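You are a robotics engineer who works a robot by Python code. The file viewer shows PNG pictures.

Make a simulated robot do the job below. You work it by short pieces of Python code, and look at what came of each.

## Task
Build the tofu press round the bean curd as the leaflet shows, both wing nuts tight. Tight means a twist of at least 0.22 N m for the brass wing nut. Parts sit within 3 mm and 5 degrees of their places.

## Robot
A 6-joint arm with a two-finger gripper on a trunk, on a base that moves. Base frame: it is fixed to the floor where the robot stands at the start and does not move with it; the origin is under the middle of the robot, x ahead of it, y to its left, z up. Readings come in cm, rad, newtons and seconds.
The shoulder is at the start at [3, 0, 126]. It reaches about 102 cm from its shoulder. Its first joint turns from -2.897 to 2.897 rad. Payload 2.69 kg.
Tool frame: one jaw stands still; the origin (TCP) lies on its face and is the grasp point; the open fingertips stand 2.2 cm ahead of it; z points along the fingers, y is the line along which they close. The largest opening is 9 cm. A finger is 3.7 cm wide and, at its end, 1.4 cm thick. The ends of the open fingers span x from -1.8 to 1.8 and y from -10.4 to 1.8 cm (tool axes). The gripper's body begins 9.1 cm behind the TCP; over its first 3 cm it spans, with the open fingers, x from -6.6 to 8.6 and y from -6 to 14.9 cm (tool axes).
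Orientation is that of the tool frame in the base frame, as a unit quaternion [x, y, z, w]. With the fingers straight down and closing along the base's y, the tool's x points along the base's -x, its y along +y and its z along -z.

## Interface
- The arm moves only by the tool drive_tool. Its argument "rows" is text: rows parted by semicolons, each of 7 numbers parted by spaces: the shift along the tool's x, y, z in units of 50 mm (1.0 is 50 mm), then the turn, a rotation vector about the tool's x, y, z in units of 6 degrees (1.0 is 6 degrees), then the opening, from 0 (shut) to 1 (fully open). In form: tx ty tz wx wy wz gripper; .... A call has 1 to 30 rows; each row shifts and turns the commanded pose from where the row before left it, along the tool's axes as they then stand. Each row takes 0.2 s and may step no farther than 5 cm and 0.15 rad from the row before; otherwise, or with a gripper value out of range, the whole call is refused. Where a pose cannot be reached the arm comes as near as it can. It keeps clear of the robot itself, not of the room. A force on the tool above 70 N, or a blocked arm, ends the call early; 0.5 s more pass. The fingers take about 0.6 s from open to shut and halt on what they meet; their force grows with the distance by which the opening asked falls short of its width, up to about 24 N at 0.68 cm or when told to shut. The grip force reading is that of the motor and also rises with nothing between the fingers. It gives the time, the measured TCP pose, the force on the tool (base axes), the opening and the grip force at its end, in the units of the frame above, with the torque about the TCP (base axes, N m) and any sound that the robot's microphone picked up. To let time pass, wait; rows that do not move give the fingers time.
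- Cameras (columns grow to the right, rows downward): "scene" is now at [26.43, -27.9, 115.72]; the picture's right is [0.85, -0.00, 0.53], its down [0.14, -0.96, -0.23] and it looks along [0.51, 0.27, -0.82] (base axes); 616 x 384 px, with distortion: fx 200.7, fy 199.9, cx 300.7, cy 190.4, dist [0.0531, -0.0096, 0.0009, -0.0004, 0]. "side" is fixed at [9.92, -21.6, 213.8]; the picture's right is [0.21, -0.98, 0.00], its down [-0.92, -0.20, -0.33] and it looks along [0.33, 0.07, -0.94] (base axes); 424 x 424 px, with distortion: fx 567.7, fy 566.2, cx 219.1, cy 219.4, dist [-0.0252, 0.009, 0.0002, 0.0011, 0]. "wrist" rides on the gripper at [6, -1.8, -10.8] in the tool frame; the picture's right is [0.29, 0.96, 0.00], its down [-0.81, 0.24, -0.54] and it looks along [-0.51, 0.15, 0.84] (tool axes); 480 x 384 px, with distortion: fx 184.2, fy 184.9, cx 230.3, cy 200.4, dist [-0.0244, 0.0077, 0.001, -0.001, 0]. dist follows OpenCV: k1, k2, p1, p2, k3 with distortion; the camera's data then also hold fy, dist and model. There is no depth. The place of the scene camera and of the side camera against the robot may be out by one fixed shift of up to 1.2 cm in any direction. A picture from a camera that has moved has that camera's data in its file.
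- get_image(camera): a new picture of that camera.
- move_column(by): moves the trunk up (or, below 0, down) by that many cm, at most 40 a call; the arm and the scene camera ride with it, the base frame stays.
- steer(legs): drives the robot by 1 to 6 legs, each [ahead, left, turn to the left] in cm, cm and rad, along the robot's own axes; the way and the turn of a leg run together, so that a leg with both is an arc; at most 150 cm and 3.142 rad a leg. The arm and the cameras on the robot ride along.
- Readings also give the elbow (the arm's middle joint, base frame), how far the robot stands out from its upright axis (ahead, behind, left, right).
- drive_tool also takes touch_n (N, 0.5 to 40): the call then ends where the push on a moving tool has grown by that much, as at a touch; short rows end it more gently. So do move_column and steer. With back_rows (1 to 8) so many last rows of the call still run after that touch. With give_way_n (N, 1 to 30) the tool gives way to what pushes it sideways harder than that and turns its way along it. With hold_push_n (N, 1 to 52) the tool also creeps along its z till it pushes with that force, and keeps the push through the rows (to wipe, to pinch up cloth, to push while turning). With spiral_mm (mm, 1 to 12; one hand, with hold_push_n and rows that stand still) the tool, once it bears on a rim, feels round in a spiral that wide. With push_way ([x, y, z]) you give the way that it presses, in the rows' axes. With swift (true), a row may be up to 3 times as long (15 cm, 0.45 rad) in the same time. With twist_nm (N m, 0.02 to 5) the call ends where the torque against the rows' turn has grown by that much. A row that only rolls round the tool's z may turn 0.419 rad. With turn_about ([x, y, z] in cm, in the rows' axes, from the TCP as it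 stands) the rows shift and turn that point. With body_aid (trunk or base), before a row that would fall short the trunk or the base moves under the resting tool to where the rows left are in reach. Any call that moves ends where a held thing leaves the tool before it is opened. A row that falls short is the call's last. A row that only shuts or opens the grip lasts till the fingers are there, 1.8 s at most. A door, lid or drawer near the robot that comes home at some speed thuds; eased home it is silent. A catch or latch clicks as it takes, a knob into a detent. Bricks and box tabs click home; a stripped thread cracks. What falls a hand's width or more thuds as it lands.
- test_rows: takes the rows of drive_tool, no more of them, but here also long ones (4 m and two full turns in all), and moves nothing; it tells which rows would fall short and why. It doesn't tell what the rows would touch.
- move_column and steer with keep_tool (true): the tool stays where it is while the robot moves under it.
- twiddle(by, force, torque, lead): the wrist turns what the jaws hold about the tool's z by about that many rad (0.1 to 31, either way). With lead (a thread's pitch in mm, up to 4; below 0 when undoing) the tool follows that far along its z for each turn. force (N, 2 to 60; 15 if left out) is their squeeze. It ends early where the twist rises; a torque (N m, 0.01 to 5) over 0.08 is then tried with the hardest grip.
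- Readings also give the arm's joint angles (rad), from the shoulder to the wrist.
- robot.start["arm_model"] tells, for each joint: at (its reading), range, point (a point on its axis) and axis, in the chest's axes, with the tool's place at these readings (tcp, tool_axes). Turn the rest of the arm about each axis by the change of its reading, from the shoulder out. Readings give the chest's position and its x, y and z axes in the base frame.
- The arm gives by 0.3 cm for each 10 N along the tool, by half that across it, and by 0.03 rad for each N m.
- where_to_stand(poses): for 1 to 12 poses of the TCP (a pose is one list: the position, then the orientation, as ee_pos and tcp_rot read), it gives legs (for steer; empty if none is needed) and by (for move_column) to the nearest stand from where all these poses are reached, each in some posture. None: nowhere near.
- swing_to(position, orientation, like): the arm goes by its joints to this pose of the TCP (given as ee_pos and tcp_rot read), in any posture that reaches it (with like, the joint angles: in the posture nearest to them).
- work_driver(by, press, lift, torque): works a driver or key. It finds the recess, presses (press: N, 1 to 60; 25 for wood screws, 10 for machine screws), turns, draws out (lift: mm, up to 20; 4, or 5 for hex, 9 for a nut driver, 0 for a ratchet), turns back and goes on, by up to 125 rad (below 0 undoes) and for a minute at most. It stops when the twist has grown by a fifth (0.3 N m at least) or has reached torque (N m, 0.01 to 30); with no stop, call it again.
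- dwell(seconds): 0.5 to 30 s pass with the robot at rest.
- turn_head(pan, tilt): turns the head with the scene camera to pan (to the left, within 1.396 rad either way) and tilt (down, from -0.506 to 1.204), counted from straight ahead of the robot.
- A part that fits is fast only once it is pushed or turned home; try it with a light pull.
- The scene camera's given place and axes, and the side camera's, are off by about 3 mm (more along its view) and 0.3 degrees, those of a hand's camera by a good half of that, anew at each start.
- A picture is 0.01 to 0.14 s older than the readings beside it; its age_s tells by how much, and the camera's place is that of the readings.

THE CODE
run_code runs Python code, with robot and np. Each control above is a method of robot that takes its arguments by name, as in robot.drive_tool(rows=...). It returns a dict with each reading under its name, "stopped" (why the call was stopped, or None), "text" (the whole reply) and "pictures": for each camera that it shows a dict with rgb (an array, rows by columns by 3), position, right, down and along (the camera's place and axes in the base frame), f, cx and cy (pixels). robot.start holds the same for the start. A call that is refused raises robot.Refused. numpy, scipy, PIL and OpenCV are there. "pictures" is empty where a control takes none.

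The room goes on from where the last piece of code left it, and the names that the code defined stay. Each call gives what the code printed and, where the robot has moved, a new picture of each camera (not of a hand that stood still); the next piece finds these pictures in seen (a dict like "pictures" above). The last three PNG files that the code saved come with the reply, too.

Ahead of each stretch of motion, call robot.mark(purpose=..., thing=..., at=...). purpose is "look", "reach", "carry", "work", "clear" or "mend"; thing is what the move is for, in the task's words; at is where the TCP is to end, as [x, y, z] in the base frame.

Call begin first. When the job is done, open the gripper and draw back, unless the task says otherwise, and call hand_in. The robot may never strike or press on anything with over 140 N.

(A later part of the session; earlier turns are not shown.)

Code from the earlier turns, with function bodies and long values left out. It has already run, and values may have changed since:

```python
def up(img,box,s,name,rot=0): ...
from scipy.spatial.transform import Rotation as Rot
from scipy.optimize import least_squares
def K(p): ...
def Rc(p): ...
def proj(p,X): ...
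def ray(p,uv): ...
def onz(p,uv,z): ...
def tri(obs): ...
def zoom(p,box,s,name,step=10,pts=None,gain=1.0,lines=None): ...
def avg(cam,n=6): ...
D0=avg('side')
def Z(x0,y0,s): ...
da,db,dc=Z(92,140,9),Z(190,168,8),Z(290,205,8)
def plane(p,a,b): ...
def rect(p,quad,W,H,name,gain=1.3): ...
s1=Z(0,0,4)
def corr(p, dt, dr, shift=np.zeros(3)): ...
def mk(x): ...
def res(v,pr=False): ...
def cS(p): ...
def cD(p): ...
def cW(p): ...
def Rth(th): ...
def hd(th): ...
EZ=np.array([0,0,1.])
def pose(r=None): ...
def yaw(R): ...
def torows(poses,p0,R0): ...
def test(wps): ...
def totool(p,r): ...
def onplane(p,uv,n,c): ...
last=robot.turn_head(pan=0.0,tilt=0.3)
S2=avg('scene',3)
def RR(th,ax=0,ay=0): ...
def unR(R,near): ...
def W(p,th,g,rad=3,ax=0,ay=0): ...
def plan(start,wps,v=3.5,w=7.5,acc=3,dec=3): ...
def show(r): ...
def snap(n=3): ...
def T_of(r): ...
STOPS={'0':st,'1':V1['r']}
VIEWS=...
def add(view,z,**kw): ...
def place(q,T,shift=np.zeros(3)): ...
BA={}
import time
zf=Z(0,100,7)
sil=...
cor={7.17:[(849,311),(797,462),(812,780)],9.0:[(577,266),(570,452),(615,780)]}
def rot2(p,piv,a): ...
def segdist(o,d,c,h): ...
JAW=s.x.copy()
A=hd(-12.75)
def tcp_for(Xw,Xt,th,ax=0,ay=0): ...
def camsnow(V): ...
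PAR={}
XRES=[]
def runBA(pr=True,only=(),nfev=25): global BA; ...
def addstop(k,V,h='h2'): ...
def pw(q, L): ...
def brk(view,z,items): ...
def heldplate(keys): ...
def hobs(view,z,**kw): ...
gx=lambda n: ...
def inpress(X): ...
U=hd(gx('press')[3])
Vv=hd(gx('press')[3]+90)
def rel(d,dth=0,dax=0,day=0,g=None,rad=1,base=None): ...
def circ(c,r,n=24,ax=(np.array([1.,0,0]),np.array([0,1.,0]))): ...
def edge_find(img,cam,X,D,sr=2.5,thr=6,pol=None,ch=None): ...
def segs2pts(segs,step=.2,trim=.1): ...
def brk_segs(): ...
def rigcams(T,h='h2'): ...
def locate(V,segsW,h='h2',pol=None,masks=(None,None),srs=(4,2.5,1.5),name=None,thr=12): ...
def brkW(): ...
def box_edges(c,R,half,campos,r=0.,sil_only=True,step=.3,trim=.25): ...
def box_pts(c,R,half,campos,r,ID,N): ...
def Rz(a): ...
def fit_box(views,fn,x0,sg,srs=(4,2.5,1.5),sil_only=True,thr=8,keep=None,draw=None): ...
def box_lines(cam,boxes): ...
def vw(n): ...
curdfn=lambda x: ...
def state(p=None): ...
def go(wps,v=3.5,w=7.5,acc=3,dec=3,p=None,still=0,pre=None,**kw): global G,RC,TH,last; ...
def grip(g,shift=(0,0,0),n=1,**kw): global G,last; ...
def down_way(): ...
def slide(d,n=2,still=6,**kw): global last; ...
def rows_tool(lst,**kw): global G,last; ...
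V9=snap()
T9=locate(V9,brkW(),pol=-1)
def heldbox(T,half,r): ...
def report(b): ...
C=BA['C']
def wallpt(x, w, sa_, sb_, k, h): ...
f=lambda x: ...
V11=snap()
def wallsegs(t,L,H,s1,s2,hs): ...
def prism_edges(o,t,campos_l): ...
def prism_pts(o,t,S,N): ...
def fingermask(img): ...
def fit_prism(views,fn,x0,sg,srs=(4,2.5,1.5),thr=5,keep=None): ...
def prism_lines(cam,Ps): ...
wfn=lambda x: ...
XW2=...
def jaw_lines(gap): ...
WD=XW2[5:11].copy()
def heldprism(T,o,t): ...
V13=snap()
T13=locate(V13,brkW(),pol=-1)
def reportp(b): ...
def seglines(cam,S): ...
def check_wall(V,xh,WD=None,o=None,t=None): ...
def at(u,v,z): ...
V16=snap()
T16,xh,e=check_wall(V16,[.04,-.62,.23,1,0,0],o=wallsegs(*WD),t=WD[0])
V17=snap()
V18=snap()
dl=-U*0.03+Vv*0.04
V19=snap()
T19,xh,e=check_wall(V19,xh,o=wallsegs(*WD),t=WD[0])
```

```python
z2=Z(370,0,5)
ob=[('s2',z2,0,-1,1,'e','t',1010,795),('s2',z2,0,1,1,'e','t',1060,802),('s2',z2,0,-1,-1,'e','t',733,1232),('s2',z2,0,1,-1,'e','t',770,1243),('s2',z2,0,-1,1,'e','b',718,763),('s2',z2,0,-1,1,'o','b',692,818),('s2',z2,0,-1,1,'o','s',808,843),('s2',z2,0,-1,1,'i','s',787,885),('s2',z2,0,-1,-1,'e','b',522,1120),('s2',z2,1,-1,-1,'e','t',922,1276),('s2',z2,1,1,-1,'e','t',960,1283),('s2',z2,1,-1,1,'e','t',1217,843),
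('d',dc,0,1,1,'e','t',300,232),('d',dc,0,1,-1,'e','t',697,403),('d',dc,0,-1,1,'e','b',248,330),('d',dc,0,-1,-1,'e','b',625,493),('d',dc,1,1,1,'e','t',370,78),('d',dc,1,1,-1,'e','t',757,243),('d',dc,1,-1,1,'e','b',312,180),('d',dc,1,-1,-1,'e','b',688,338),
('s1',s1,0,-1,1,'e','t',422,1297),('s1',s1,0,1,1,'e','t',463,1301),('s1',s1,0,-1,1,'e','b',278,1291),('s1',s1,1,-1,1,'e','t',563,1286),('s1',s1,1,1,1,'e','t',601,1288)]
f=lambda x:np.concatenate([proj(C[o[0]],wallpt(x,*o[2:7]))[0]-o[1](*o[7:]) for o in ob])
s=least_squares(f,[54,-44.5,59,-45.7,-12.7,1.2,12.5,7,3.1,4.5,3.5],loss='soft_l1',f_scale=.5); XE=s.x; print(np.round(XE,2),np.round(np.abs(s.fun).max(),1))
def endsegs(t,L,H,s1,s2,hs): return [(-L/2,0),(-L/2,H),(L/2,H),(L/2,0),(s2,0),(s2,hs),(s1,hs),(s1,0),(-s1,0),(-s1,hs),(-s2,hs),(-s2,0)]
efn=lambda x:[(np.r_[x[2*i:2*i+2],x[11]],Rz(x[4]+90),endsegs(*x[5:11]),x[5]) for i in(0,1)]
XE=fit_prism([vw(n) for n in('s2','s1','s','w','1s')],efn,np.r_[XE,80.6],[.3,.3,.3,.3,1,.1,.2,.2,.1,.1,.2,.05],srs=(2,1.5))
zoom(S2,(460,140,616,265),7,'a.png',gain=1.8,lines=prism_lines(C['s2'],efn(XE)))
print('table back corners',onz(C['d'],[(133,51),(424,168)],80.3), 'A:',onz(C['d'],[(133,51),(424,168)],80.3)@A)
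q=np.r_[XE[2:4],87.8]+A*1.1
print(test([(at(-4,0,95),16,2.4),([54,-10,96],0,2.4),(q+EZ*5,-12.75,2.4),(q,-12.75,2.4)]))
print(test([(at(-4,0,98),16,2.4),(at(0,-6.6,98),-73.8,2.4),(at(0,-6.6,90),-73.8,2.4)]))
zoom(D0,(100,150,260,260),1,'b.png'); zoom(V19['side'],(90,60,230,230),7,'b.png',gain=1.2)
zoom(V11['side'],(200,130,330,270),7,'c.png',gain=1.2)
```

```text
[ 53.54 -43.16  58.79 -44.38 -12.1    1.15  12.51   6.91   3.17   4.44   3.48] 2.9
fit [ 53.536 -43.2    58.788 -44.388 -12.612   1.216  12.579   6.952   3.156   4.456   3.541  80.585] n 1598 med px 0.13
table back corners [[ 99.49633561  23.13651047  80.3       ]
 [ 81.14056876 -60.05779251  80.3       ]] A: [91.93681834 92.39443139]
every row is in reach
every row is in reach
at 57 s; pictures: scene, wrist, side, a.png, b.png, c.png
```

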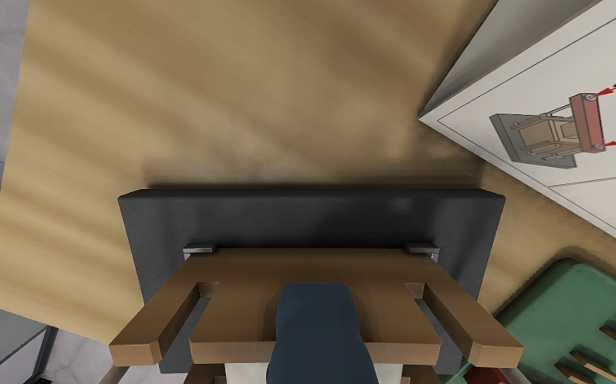

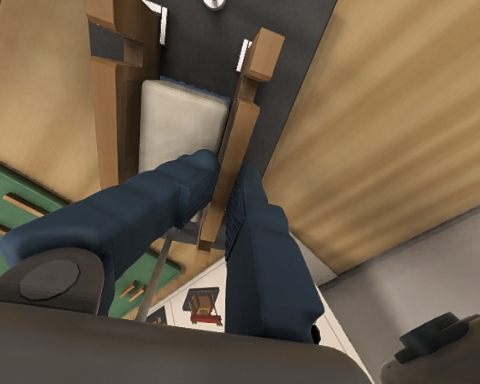

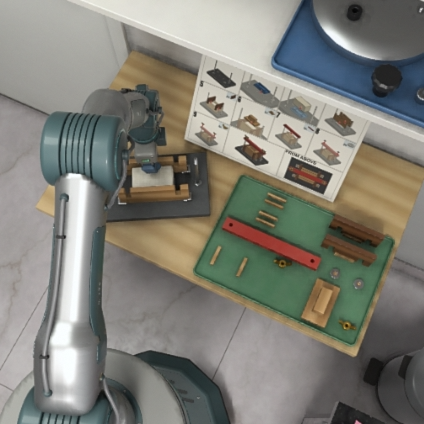

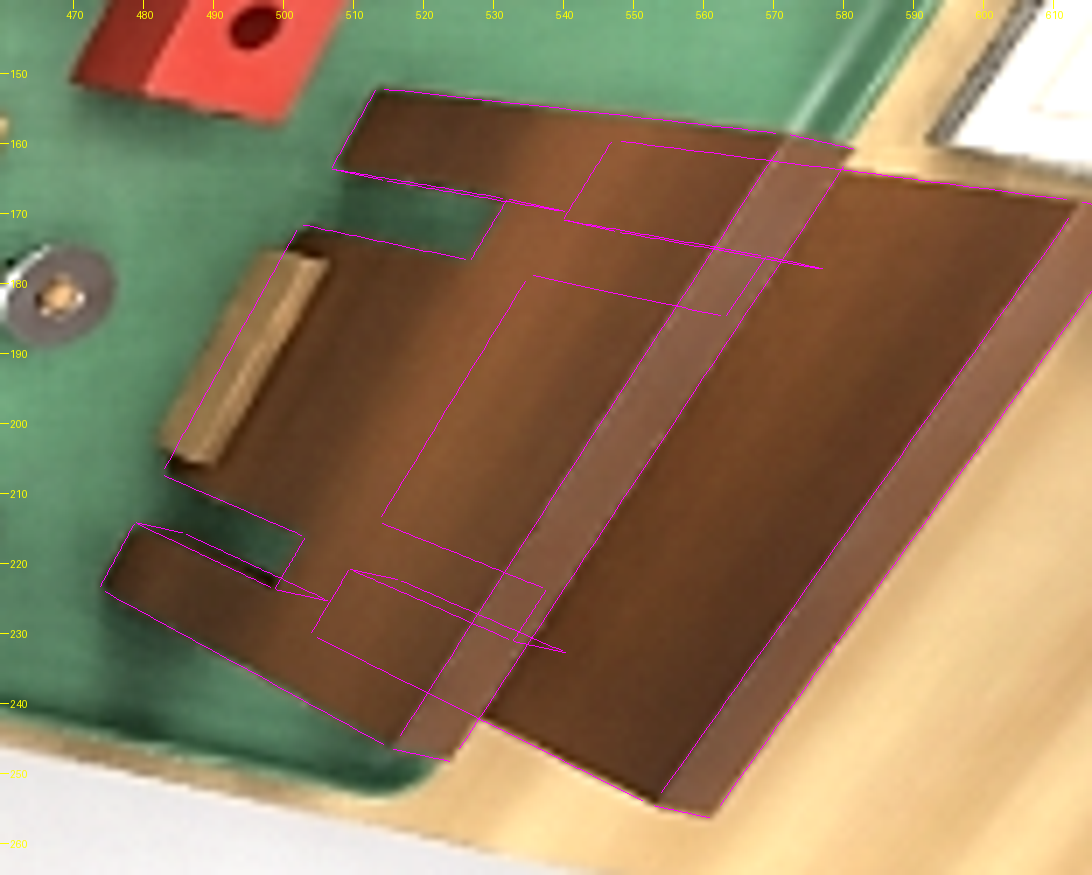

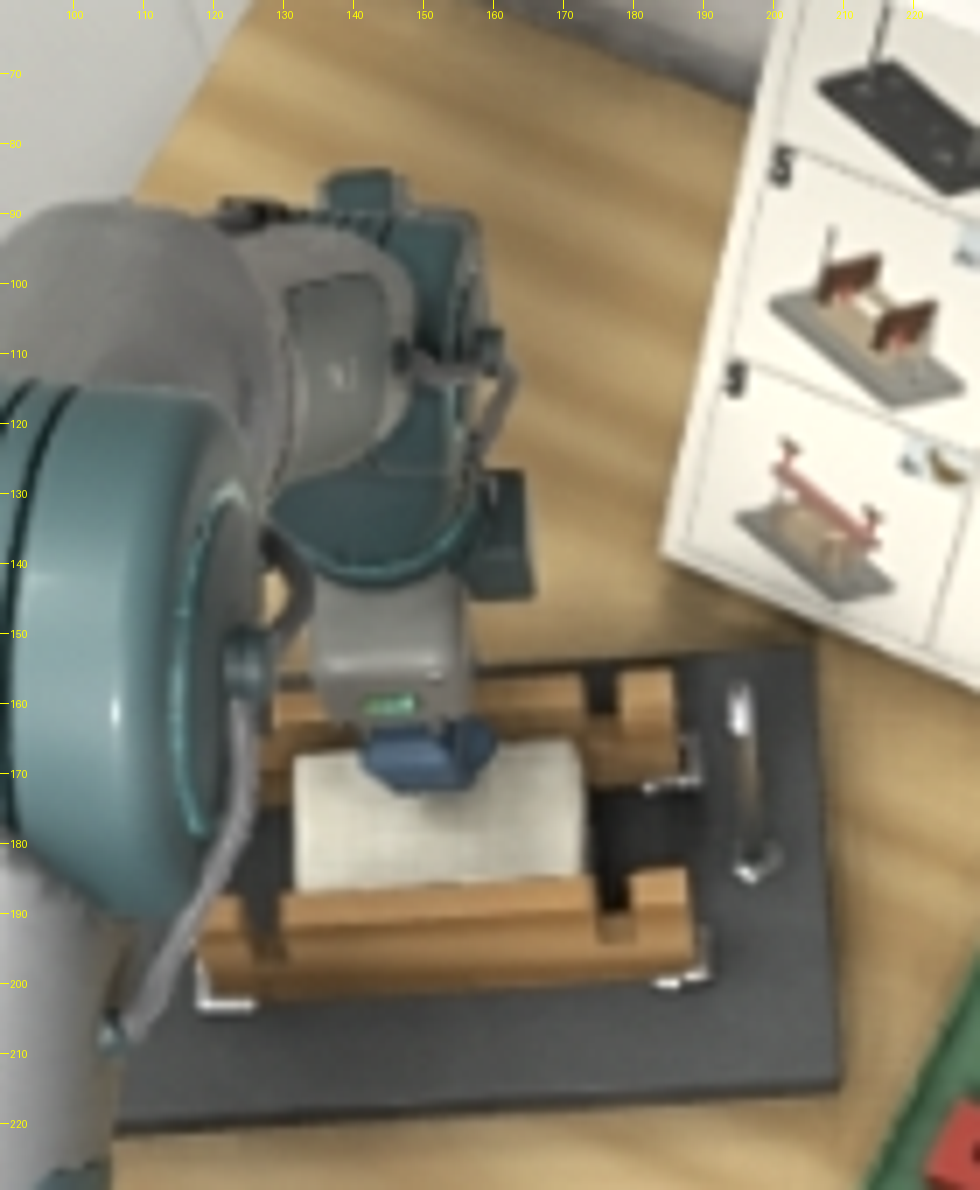

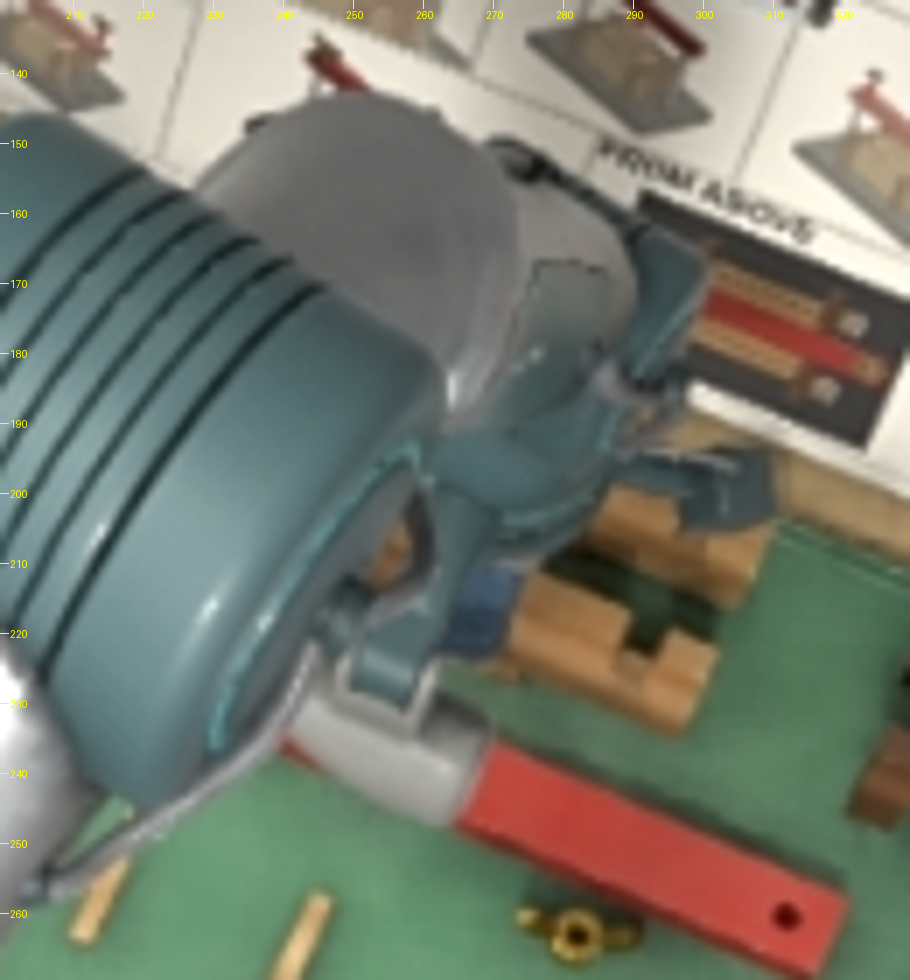

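```python
ED=XE[5:11].copy()
gp=np.r_[XE[0:2],87.8]+A*1.1
robot.mark(purpose="clear",thing="second long wall",at=[64.8,7.7,94.5])
grip(1.8)
robot.mark(purpose="reach",thing="first end wall",at=[float(x) for x in gp])
p=T19[0]
go([W(p+U*.3+EZ*.7,16.3,2.0,.3,ax=-1),W(p+U*.35+EZ*4.8,16.3,2.2,2,ax=-1),W(at(-7.5,-1.5,96),10,2.4,5),W([52.5,-18,96],-4,2.4,6),W(gp+EZ*5.5,-12.7,2.4,3.2),W(gp,-12.7,2.4)],p=p,v=4,acc=4,dec=4)
V20=snap()
T20=pose(); cw,cs=rigcams(T20)
fn=heldprism(T20,endsegs(*ED),ED[0])
x0=T20[1].T@(np.r_[XE[0:2],XE[11]+XE[7]]-T20[0]); print(x0)
xh=fit_prism([(cw,V20['wrist']['rgb']),(cs,V20['scene']['rgb'])],fn,[*x0,0,0,0],[.3,.3,.3,3,3,3])
zoom(V20['wrist'],(100,0,340,300),4,'a.png',gain=1.6,lines=prism_lines(cw,fn(xh)),step=20)
zoom(V20['scene'],(60,170,520,384),3,'b.png',gain=1.6,lines=prism_lines(cs,fn(xh)),step=20)
```

```text
t 57.6 pos [64.5   7.68 90.02] ori [16.26 -1.05 -0.07] F [0.5, 0.5, 0.3] T [0.03, 0.02, 0.02] w 1.77 ff 0.0 stopped None q [-0.124, 1.04, 0.0, 1.51, 0.005, 0.571, 1.405]
  > mean force: [-0.22, -0.07, -0.1]
  > joints allow a turn about the tool's z of: [1.571, -4.363]
21 rows; aim [ 54.61 -43.44  87.8  -12.7    0.     0.     2.4 ]
t 62.8 pos [ 54.53 -43.3   87.72] ori [-12.66   0.27   0.21] F [0.1, -0.7, -0.8] T [0.01, 0.02, -0.03] w 2.42 ff 0.0 stopped None q [0.7, 1.194, 0.0, 1.222, 0.002, 0.728, 1.091]
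  > joints allow a turn about the tool's z of: [1.92, -4.014]
[-0.12058079 -0.9911642   0.18694236]
fit [ 0.001 -1.138  0.227 -0.582 -0.425 -0.195] n 280 med px 0.3
at 63 s; pictures: scene, wrist, side, a.png, b.png
```

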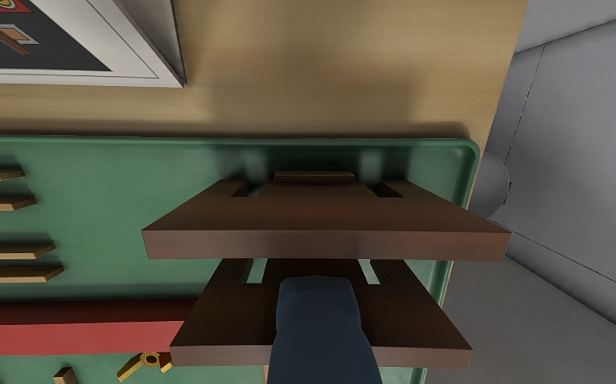

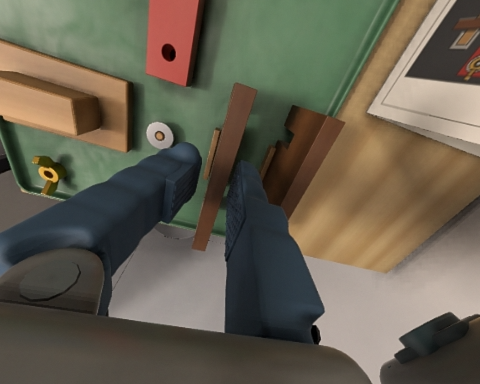

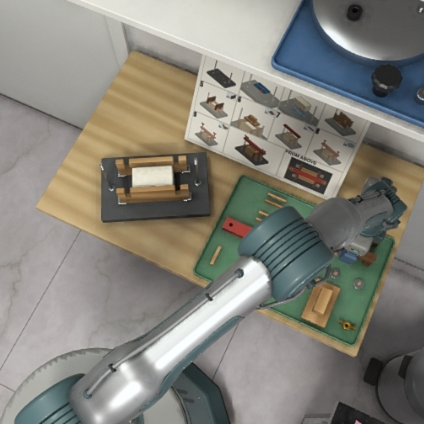

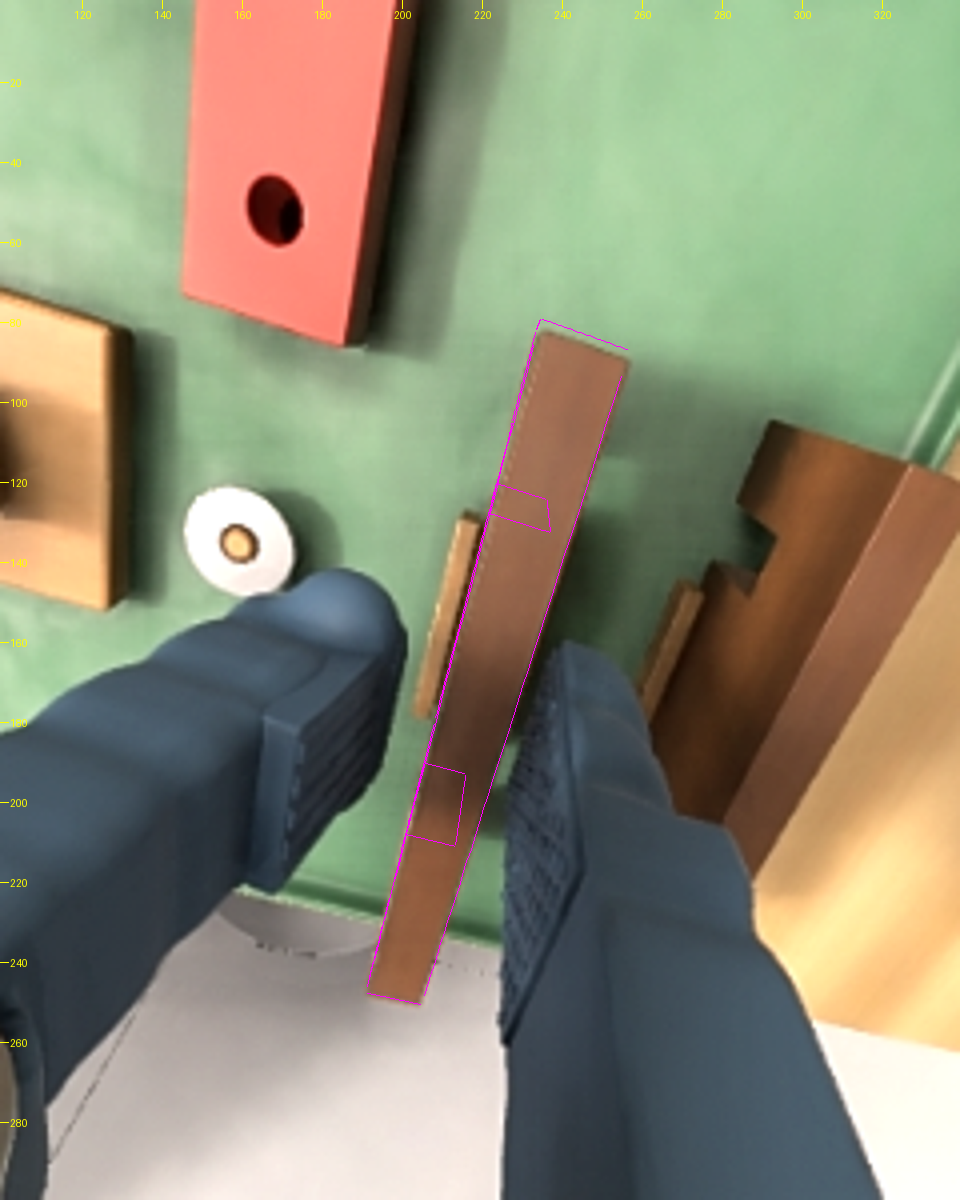

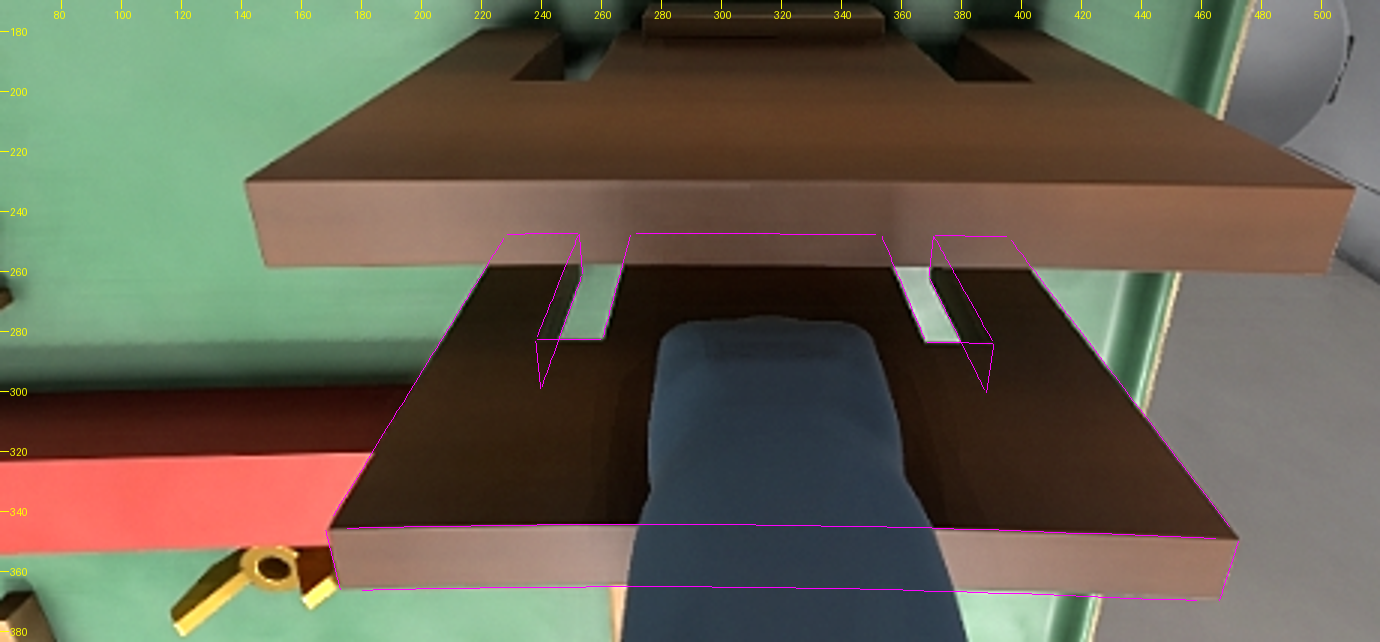

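```python
EDG=[]  # (viewname, builder) ; builder(g,T,cam)-> fn(g,T)->(X,D)
def prism_set(view,pf,keep=None,thr=6,sg=.6):
    def builder(g,T,cam):
        c,R,o,t=pf(g,T); S=prism_edges(o,t,R.T@(cam['position']-c))
        N=[max(2,int(np.hypot(np.linalg.norm(np.array(o[i])-o[j]),t*(a!=b))/.5)) for (i,a),(j,b) in S]
        def fn(g,T):
            c,R,o,t=pf(g,T); X,D=prism_pts(o,t,S,N); return c+X@R.T,D@R.T
        return fn
    EDG.append((view,builder,thr,None,sg,True))
def brk_set(view):
    X,D=segs2pts(brk_segs(),.3)
    def fn(g,T):
        q=g('press'); return pw(q,X),pw(q,D)-q[:3]
    EDG.append((view,lambda g,T,cam:fn,12,-1,.6,True))
def finger_set(view):
    def fn(g,T):
        w,ys,yt,zt,k=g('fing'); p,R=T[VIEWS[view][1]]
        xs=np.r_[np.linspace(-1.25,-.7,5),np.linspace(.7,1.25,5)]; zs=np.linspace(-.3,1.3,8)
        X=np.vstack([np.c_[xs,xs*0+yt,xs*0+zt],np.c_[w-k*zs,zs*0+ys,zs],np.c_[-w+k*zs,zs*0+ys,zs]])
        D=np.vstack([np.tile([1,0,0],(10,1)),np.tile([0,0,1],(16,1))]); return p+X@R.T,D@R.T
    EDG.append((view,lambda g,T,cam:fn,4,None,.3,False))
XBASE=list(XRES)
def icp(sr,**kw):
    global XRES
    XRES=list(XBASE); g=lambda n:BA['x'][n] if n in BA['x'] else PAR[n][0]
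    T={k:BA['T'].get(k,pose(r)) for k,r in STOPS.items()}; info=[]
    for view,builder,thr,pol,sg,mf in EDG:
        kind,k,pic=VIEWS[view]; cam=place(BA['M'][kind],T[k],np.zeros(3) if kind=='wrist' else BA['s'])
        fn=builder(g,T,cam); X,D=fn(g,T); img=pic['rgb']; q,n,ok=edge_find(img,cam,X,D,sr,thr,pol)
        if mf:
            qi=np.clip(np.nan_to_num(q).round().astype(int),0,[img.shape[1]-1,img.shape[0]-1]); ok&=~fingermask(img)[qi[:,1],qi[:,0]]
        if ok.any():
            XRES.append(lambda g,T,C,view=view,fn=fn,q=q[ok],n=n[ok],ok=ok,sg=sg:((proj(C[view],fn(g,T)[0][ok])-q)*n).sum(1)/sg); info.append((view,sg))
    runBA(**kw)
    print([(v,len(r_:=f(gx,BA['T'],BA['C'])),round(float(np.median(np.abs(r_))*sg),2)) for (v,sg),f in zip(info,XRES[len(XBASE):])])
for k,V in(('9',V9),('11',V11),('13',V13),('16',V16),('20',V20)): addstop(k,V)
PAR['fing']=(np.array([1.85,1.0,1.2,2.2,.03]),np.array([.1,.3,.4,.05,.05]))
PAR['WD']=(WD.copy(),np.full(6,.1)); PAR['ED']=(ED.copy(),np.full(6,.1))
PAR['wt']=(np.r_[XW2[:5],XW2[11]],np.r_[[.3]*4,1,.1]); PAR['et']=(np.r_[XE[:5],XE[11]],np.r_[[.3]*4,1,.1])
PAR['hw1']=(np.array([.03,-.62,.23,1,0,0]),np.array([.3,.3,.3,2,2,2])); PAR['hw2']=(np.array([.13,-.62,.24,.8,0,0]),np.array([.3,.3,.3,2,2,2]))
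for c in 'sw':
    for i in(0,1):
        prism_set('11'+c,lambda g,T,i=i:(np.r_[g('wt')[2*i:2*i+2],g('wt')[5]],Rz(g('wt')[4]+90),wallsegs(*g('WD')),g('WD')[0]))
        prism_set('20'+c,lambda g,T,i=i:(np.r_[g('et')[2*i:2*i+2],g('et')[5]],Rz(g('et')[4]+90),endsegs(*g('ED')),g('ED')[0]))
    prism_set('13'+c,lambda g,T:heldprism(T['13'],wallsegs(*g('WD')),g('WD')[0])(g('hw1'))[0])
    prism_set('16'+c,lambda g,T:heldprism(T['16'],wallsegs(*g('WD')),g('WD')[0])(g('hw2'))[0])
    for k in('9','13','16'): brk_set(k+c)
for i in(0,1): prism_set('s2',lambda g,T,i=i:(np.r_[g('et')[2*i:2*i+2],g('et')[5]],Rz(g('et')[4]+90),endsegs(*g('ED')),g('ED')[0]))
for v in('s2','1s','4s','9s','11s','13s','16s','20s'): finger_set(v)
t0=time.time(); icp(3.5,pr=False,nfev=6); print(time.time()-t0)
```

```text
[('11s', 139, 0.18), ('20s', 70, 0.62), ('11s', 17, 0.1), ('20s', 108, 1.48), ('13s', 134, 0.2), ('16s', 139, 0.44), ('9s', 108, 0.29), ('13s', 31, 1.75), ('16s', 33, 1.05), ('11w', 175, 0.29), ('20w', 126, 0.9), ('11w', 87, 0.23), ('20w', 65, 1.22), ('13w', 137, 0.45), ('16w', 130, 0.47), ('9w', 93, 0.36), ('13w', 48, 1.98), ('16w', 42, 0.73), ('s2', 115, 0.15), ('s2', 65, 0.08), ('s2', 22, 0.59), ('1s', 20, 0.79), ('4s', 19, 0.66), ('9s', 16, 0.67), ('11s', 19, 0.79), ('13s', 19, 0.52), ('16s', 19, 0.32), ('20s', 20, 0.42)]
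25.129688024520874
at 63 s; pictures: none, as the robot has not moved
```

```python
for k,T in(('9',T9),('13',T13),('16',T16)):
    p,R=pose(STOPS[k]); BA['x']['T'+k]=np.r_[T[0]-p,Rot.from_matrix(T[1]@R.T).as_rotvec()]; BA['T'][k]=T
t0=time.time(); icp(3.5,pr=False,nfev=14); print(time.time()-t0)
```

```text
[('11s', 138, 0.17), ('20s', 75, 0.15), ('11s', 18, 0.29), ('20s', 112, 0.33), ('13s', 134, 0.16), ('16s', 138, 0.18), ('9s', 106, 0.19), ('13s', 38, 0.25), ('16s', 32, 0.23), ('11w', 175, 0.34), ('20w', 122, 0.32), ('11w', 87, 0.16), ('20w', 66, 0.17), ('13w', 137, 0.4), ('16w', 131, 0.41), ('9w', 99, 0.17), ('13w', 52, 0.16), ('16w', 44, 0.48), ('s2', 115, 0.24), ('s2', 65, 0.16), ('s2', 25, 0.08), ('1s', 23, 0.18), ('4s', 24, 0.25), ('9s', 19, 0.16), ('11s', 24, 0.12), ('13s', 25, 0.23), ('16s', 26, 0.26), ('20s', 26, 0.28)]
98.48643279075623
at 63 s; pictures: none, as the robot has not moved
```

```python
t0=time.time(); icp(2,pr=True,nfev=14,only=('rod','red','wash','nut','fol')); print(time.time()-t0)
```

```text
cost 771.6685138622003
Mw [-0.161 -0.09   0.028 -0.     0.003  0.003]
Ms [-0.022 -0.049  0.046 -0.001 -0.001 -0.   ]
Md [-0.047  0.042 -0.196 -0.004  0.003 -0.002]
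h0 [ 0.033  0.032 -0.029  0.     0.     0.001]
h1 [-0.011 -0.007 -0.017 -0.001 -0.    -0.   ]
h2 [-0.023 -0.029  0.052  0.    -0.    -0.   ]
s [0.031 0.666 0.224]
T0 [ 0.011 -0.002 -0.053 -0.001 -0.001  0.   ]
T1 [ 0.069 -0.005 -0.004  0.002 -0.001  0.   ]
T4 [-0.007  0.004  0.008 -0.001 -0.001 -0.001]
T9 [ 0.053 -0.054 -0.018  0.001  0.003  0.002]
T11 [-0.002  0.001  0.068  0.001  0.002 -0.002]
T13 [-0.089  0.055 -0.039 -0.01   0.012  0.   ]
T16 [-0.019  0.031  0.05   0.002 -0.001 -0.   ]
T20 [-0.004 -0.037  0.107  0.002  0.004 -0.001]
Qbump [-0.008  1.351  2.232]
QtipW [1.693 0.097 2.177]
press [60.462  6.49  82.716 16.223]
brk [2.712 3.102 4.468 4.857 6.989 8.594 9.062 0.706]
rod [10.772 14.074  2.99   0.308]
held1 [-0.058  0.243 -0.06   0.003 -0.006 -0.001]
fing [ 1.695  0.685  1.43   2.037 -0.075]
WD [ 1.183 16.916  6.935  5.325  6.628  3.454]
ED [ 1.164 12.498  6.894  3.127  4.434  3.497]
wt [ 58.191 -22.785  63.442 -23.983 -12.89   80.495]
et [ 53.389 -43.135  58.645 -44.328 -12.679  80.529]
hw1 [ 0.022 -0.646  0.429  1.108  0.088 -0.029]
hw2 [ 0.105 -0.648  0.431  0.842 -0.039 -0.072]
rodLtop   [57.45 16.84 96.8 ] d:0.2 s:0.2 w:0.5 s1:0.4
rodRtop   [63.46 -3.87 96.78] d:0.1 s:0.2 s1:0.1
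rodLbot   [57.45 16.84 82.91] d:0.6 s:0.2 w:0.2 s1:0.5 1w:0.7
rodRbot   [63.46 -3.87 82.84] d:0.5 s:0.5 s1:0.6
redH1     [ 54.43 -14.34  82.29] d:0.0 s:0.3 s1:0.2
redH2     [ 49.66 -35.42  82.29] d:0.1 s:0.2 w:0.4 s1:0.0 1s:0.1 s2:0.3
wash1     [ 48.07 -41.43  81.29] d:0.2 s:0.3 w:0.3 1s:0.5 s2:0.4
wash2     [ 46.7  -47.29  81.28] d:0.2 w:0.5 s:0.4 s2:0.3
nut2      [ 36.24 -45.94  81.3 ] d:0.3 w:0.3 s2:0.2
fol1      [ 45.99 -37.41  81.42] d:0.3 s:0.1 s2:0.2
fol2      [ 44.69 -43.13  81.42] d:0.1 s:0.5 w:0.5 s2:0.2
fol3      [ 34.6  -40.87  81.42] d:0.1 s:0.1 w:0.8 s2:0.2
fol4      [ 35.98 -35.12  81.42] d:0.2 s:0.6 s2:0.3
folh1     [ 43.44 -38.58  84.39] d:0.4 s:0.4 s2:0.2
folh2     [ 42.96 -40.96  84.39] d:0.4 s:0.5 s2:0.2
folh3     [ 37.19 -39.73  84.39] d:0.4 s:0.2 s2:0.2
folh4     [ 37.71 -37.33  84.38] d:0.7 s:0.5 s2:0.2
nut1      [ 47.73 -28.54  81.3 ] d:0.1 s1:0.0
red_nlb   [ 53.38 -12.43  80.4 ] 1s:0.1 1w:0.1
red_nr    [ 47.87 -36.73  82.28] 1s:0.2 s2:0.3
red_fr    [ 50.79 -37.4   82.29] 1s:0.1 s2:0.2
4s [0.3 0.3 0.2 0.2 0.2 0.3 0.2 0.6 0.1 0.6 0.3 0.4]
4s [0.1 0.3 0.5 0.6 0.3 0.4 0.2 0.6 0.6 0.2 0.2 0.3 0.  0.1]
4w [0.3 0.2 0.8 0.5 0.4 0.4 0.5 0.2 0.4 0.5 0.5]
4w [0.3 0.5 0.5 0.2 0.3 0.3]
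4s [0.3 0.1]
4w [0.3]
4w [0.2 0.1 0.3 0.1 0.5 0.2]
4w [0.2 0.1 0.  0.2 0.2 0.3 0.1]
4s [0.1 0.2 0.3 0.1]
4s [0.1 0.  0.3 0.1]
[('11s', 138, 0.16), ('20s', 76, 0.12), ('11s', 18, 0.17), ('20s', 104, 0.2), ('13s', 134, 0.18), ('16s', 137, 0.16), ('9s', 105, 0.17), ('13s', 38, 0.21), ('16s', 34, 0.23), ('11w', 171, 0.35), ('20w', 115, 0.33), ('11w', 83, 0.14), ('20w', 66, 0.19), ('13w', 120, 0.28), ('16w', 126, 0.28), ('9w', 96, 0.14), ('13w', 58, 0.15), ('16w', 44, 0.5), ('s2', 102, 0.23), ('s2', 63, 0.14), ('s2', 24, 0.12), ('1s', 25, 0.28), ('4s', 25, 0.33), ('9s', 17, 0.18), ('11s', 25, 0.21), ('13s', 26, 0.21), ('16s', 26, 0.22), ('20s', 26, 0.31)]
47.6970489025116
at 63 s; pictures: none, as the robot has not moved
```

```python
Mw=BA['M']['wrist']
def f(v):
    piv=v[0:2];a=v[2];c=v[3:5];r_=v[5];h=v[6];Ap=v[7:9];Bp=v[9:11];w=v[11];o=[]
    for op,an in((7.17,0),(9.0,a)):
        cc=rot2(c,piv,an)
        for q in sil[op]: o.append((segdist(Mw['position'],ray(Mw,zf(*q))[0],cc,h)-r_)/.03)
        for q,X in zip(cor[op],[np.r_[w,rot2(Ap,piv,an)],np.r_[w,rot2(Bp,piv,an)],np.r_[-w,rot2(Bp,piv,an)]]): o+=list((proj(Mw,X)[0]-zf(*q))/.5)
    return np.array(o)
JAW=least_squares(f,JAW,diff_step=1e-4).x; print(np.round(JAW,2),Mw['position']); _=jaw_lines(1.15)
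PC=gx('press')[:3].copy();U=hd(gx('press')[3]);Vv=hd(gx('press')[3]+90);WD=gx('WD').copy();ED=gx('ED').copy(); C=BA['C']
T20=BA['T']['20']; x0=T20[1].T@(np.r_[gx('et')[:2],gx('et')[5]+ED[2]]-T20[0]); print('end wall top in tool',x0)
rows_tool([((0,-.3,0),2.0),((0,x0[1]+.3+.6,0),1.6),((0,0,0),0)])
assert 1.0<last['grip_width']<1.25
p=pose()[0]
VS=(WD[3]+WD[4])/2
hov=at(0,-(VS+.63),97.55)
robot.mark(purpose="carry",thing="first end wall",at=[*map(float,hov[:2]),90.05])
go([W(p+EZ*8.5,-12.7,0,3),W([51,-22,98.3],-42,0,6,ax=-1),W(at(-11,-6.8,98.3),-72,0,4,ax=-1),W(at(-3,-6.6,98.2),-73.78,0,2,ax=-1),W(hov,-73.78,0,ax=-1)],v=3.6,dec=4)
V21=snap()
zoom(V21['wrist'],(60,0,380,330),4,'a.png',gain=1.4,step=20)
zoom(V21['scene'],(60,100,560,384),2.8,'b.png',gain=1.4,step=20)
```

```text
[-4.76 -8.5   0.21 -8.23  0.38  1.04  1.14 -7.26  0.15 -6.24 -2.68  1.33] [  6.0118254   -1.97190984 -10.72858538]
jaw centre -2.189483963679135 0.6802522169359619
end wall top in tool [-0.05625132 -1.15007845  0.41308779]
t 64.0 pos [ 53.98 -43.16  87.75] ori [-12.66  -0.3    0.2 ] F [1.2, -1.1, 0.2] T [-0.01, -0.12, -0.03] w 1.08 ff 24.0 stopped None q [0.705, 1.178, 0.0, 1.258, 0.01, 0.698, 1.079]
  > joints allow a turn about the tool's z of: [1.92, -4.014]
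20 rows; aim [ 62.31   0.15  97.55 -73.78  -1.     0.     0.  ]
t 69.1 pos [62.24 -0.07 97.52] ori [-73.79  -0.83   0.11] F [0.0, -0.4, -0.2] T [-0.01, 0.0, -0.02] w 1.08 ff 23.7 stopped None q [-0.007, 0.86, 0.0, 1.648, -0.026, 0.623, 2.887]
  > joints allow a turn about the tool's z of: [0.0, -5.76]
at 69 s; pictures: scene, wrist, side, a.png, b.png
```

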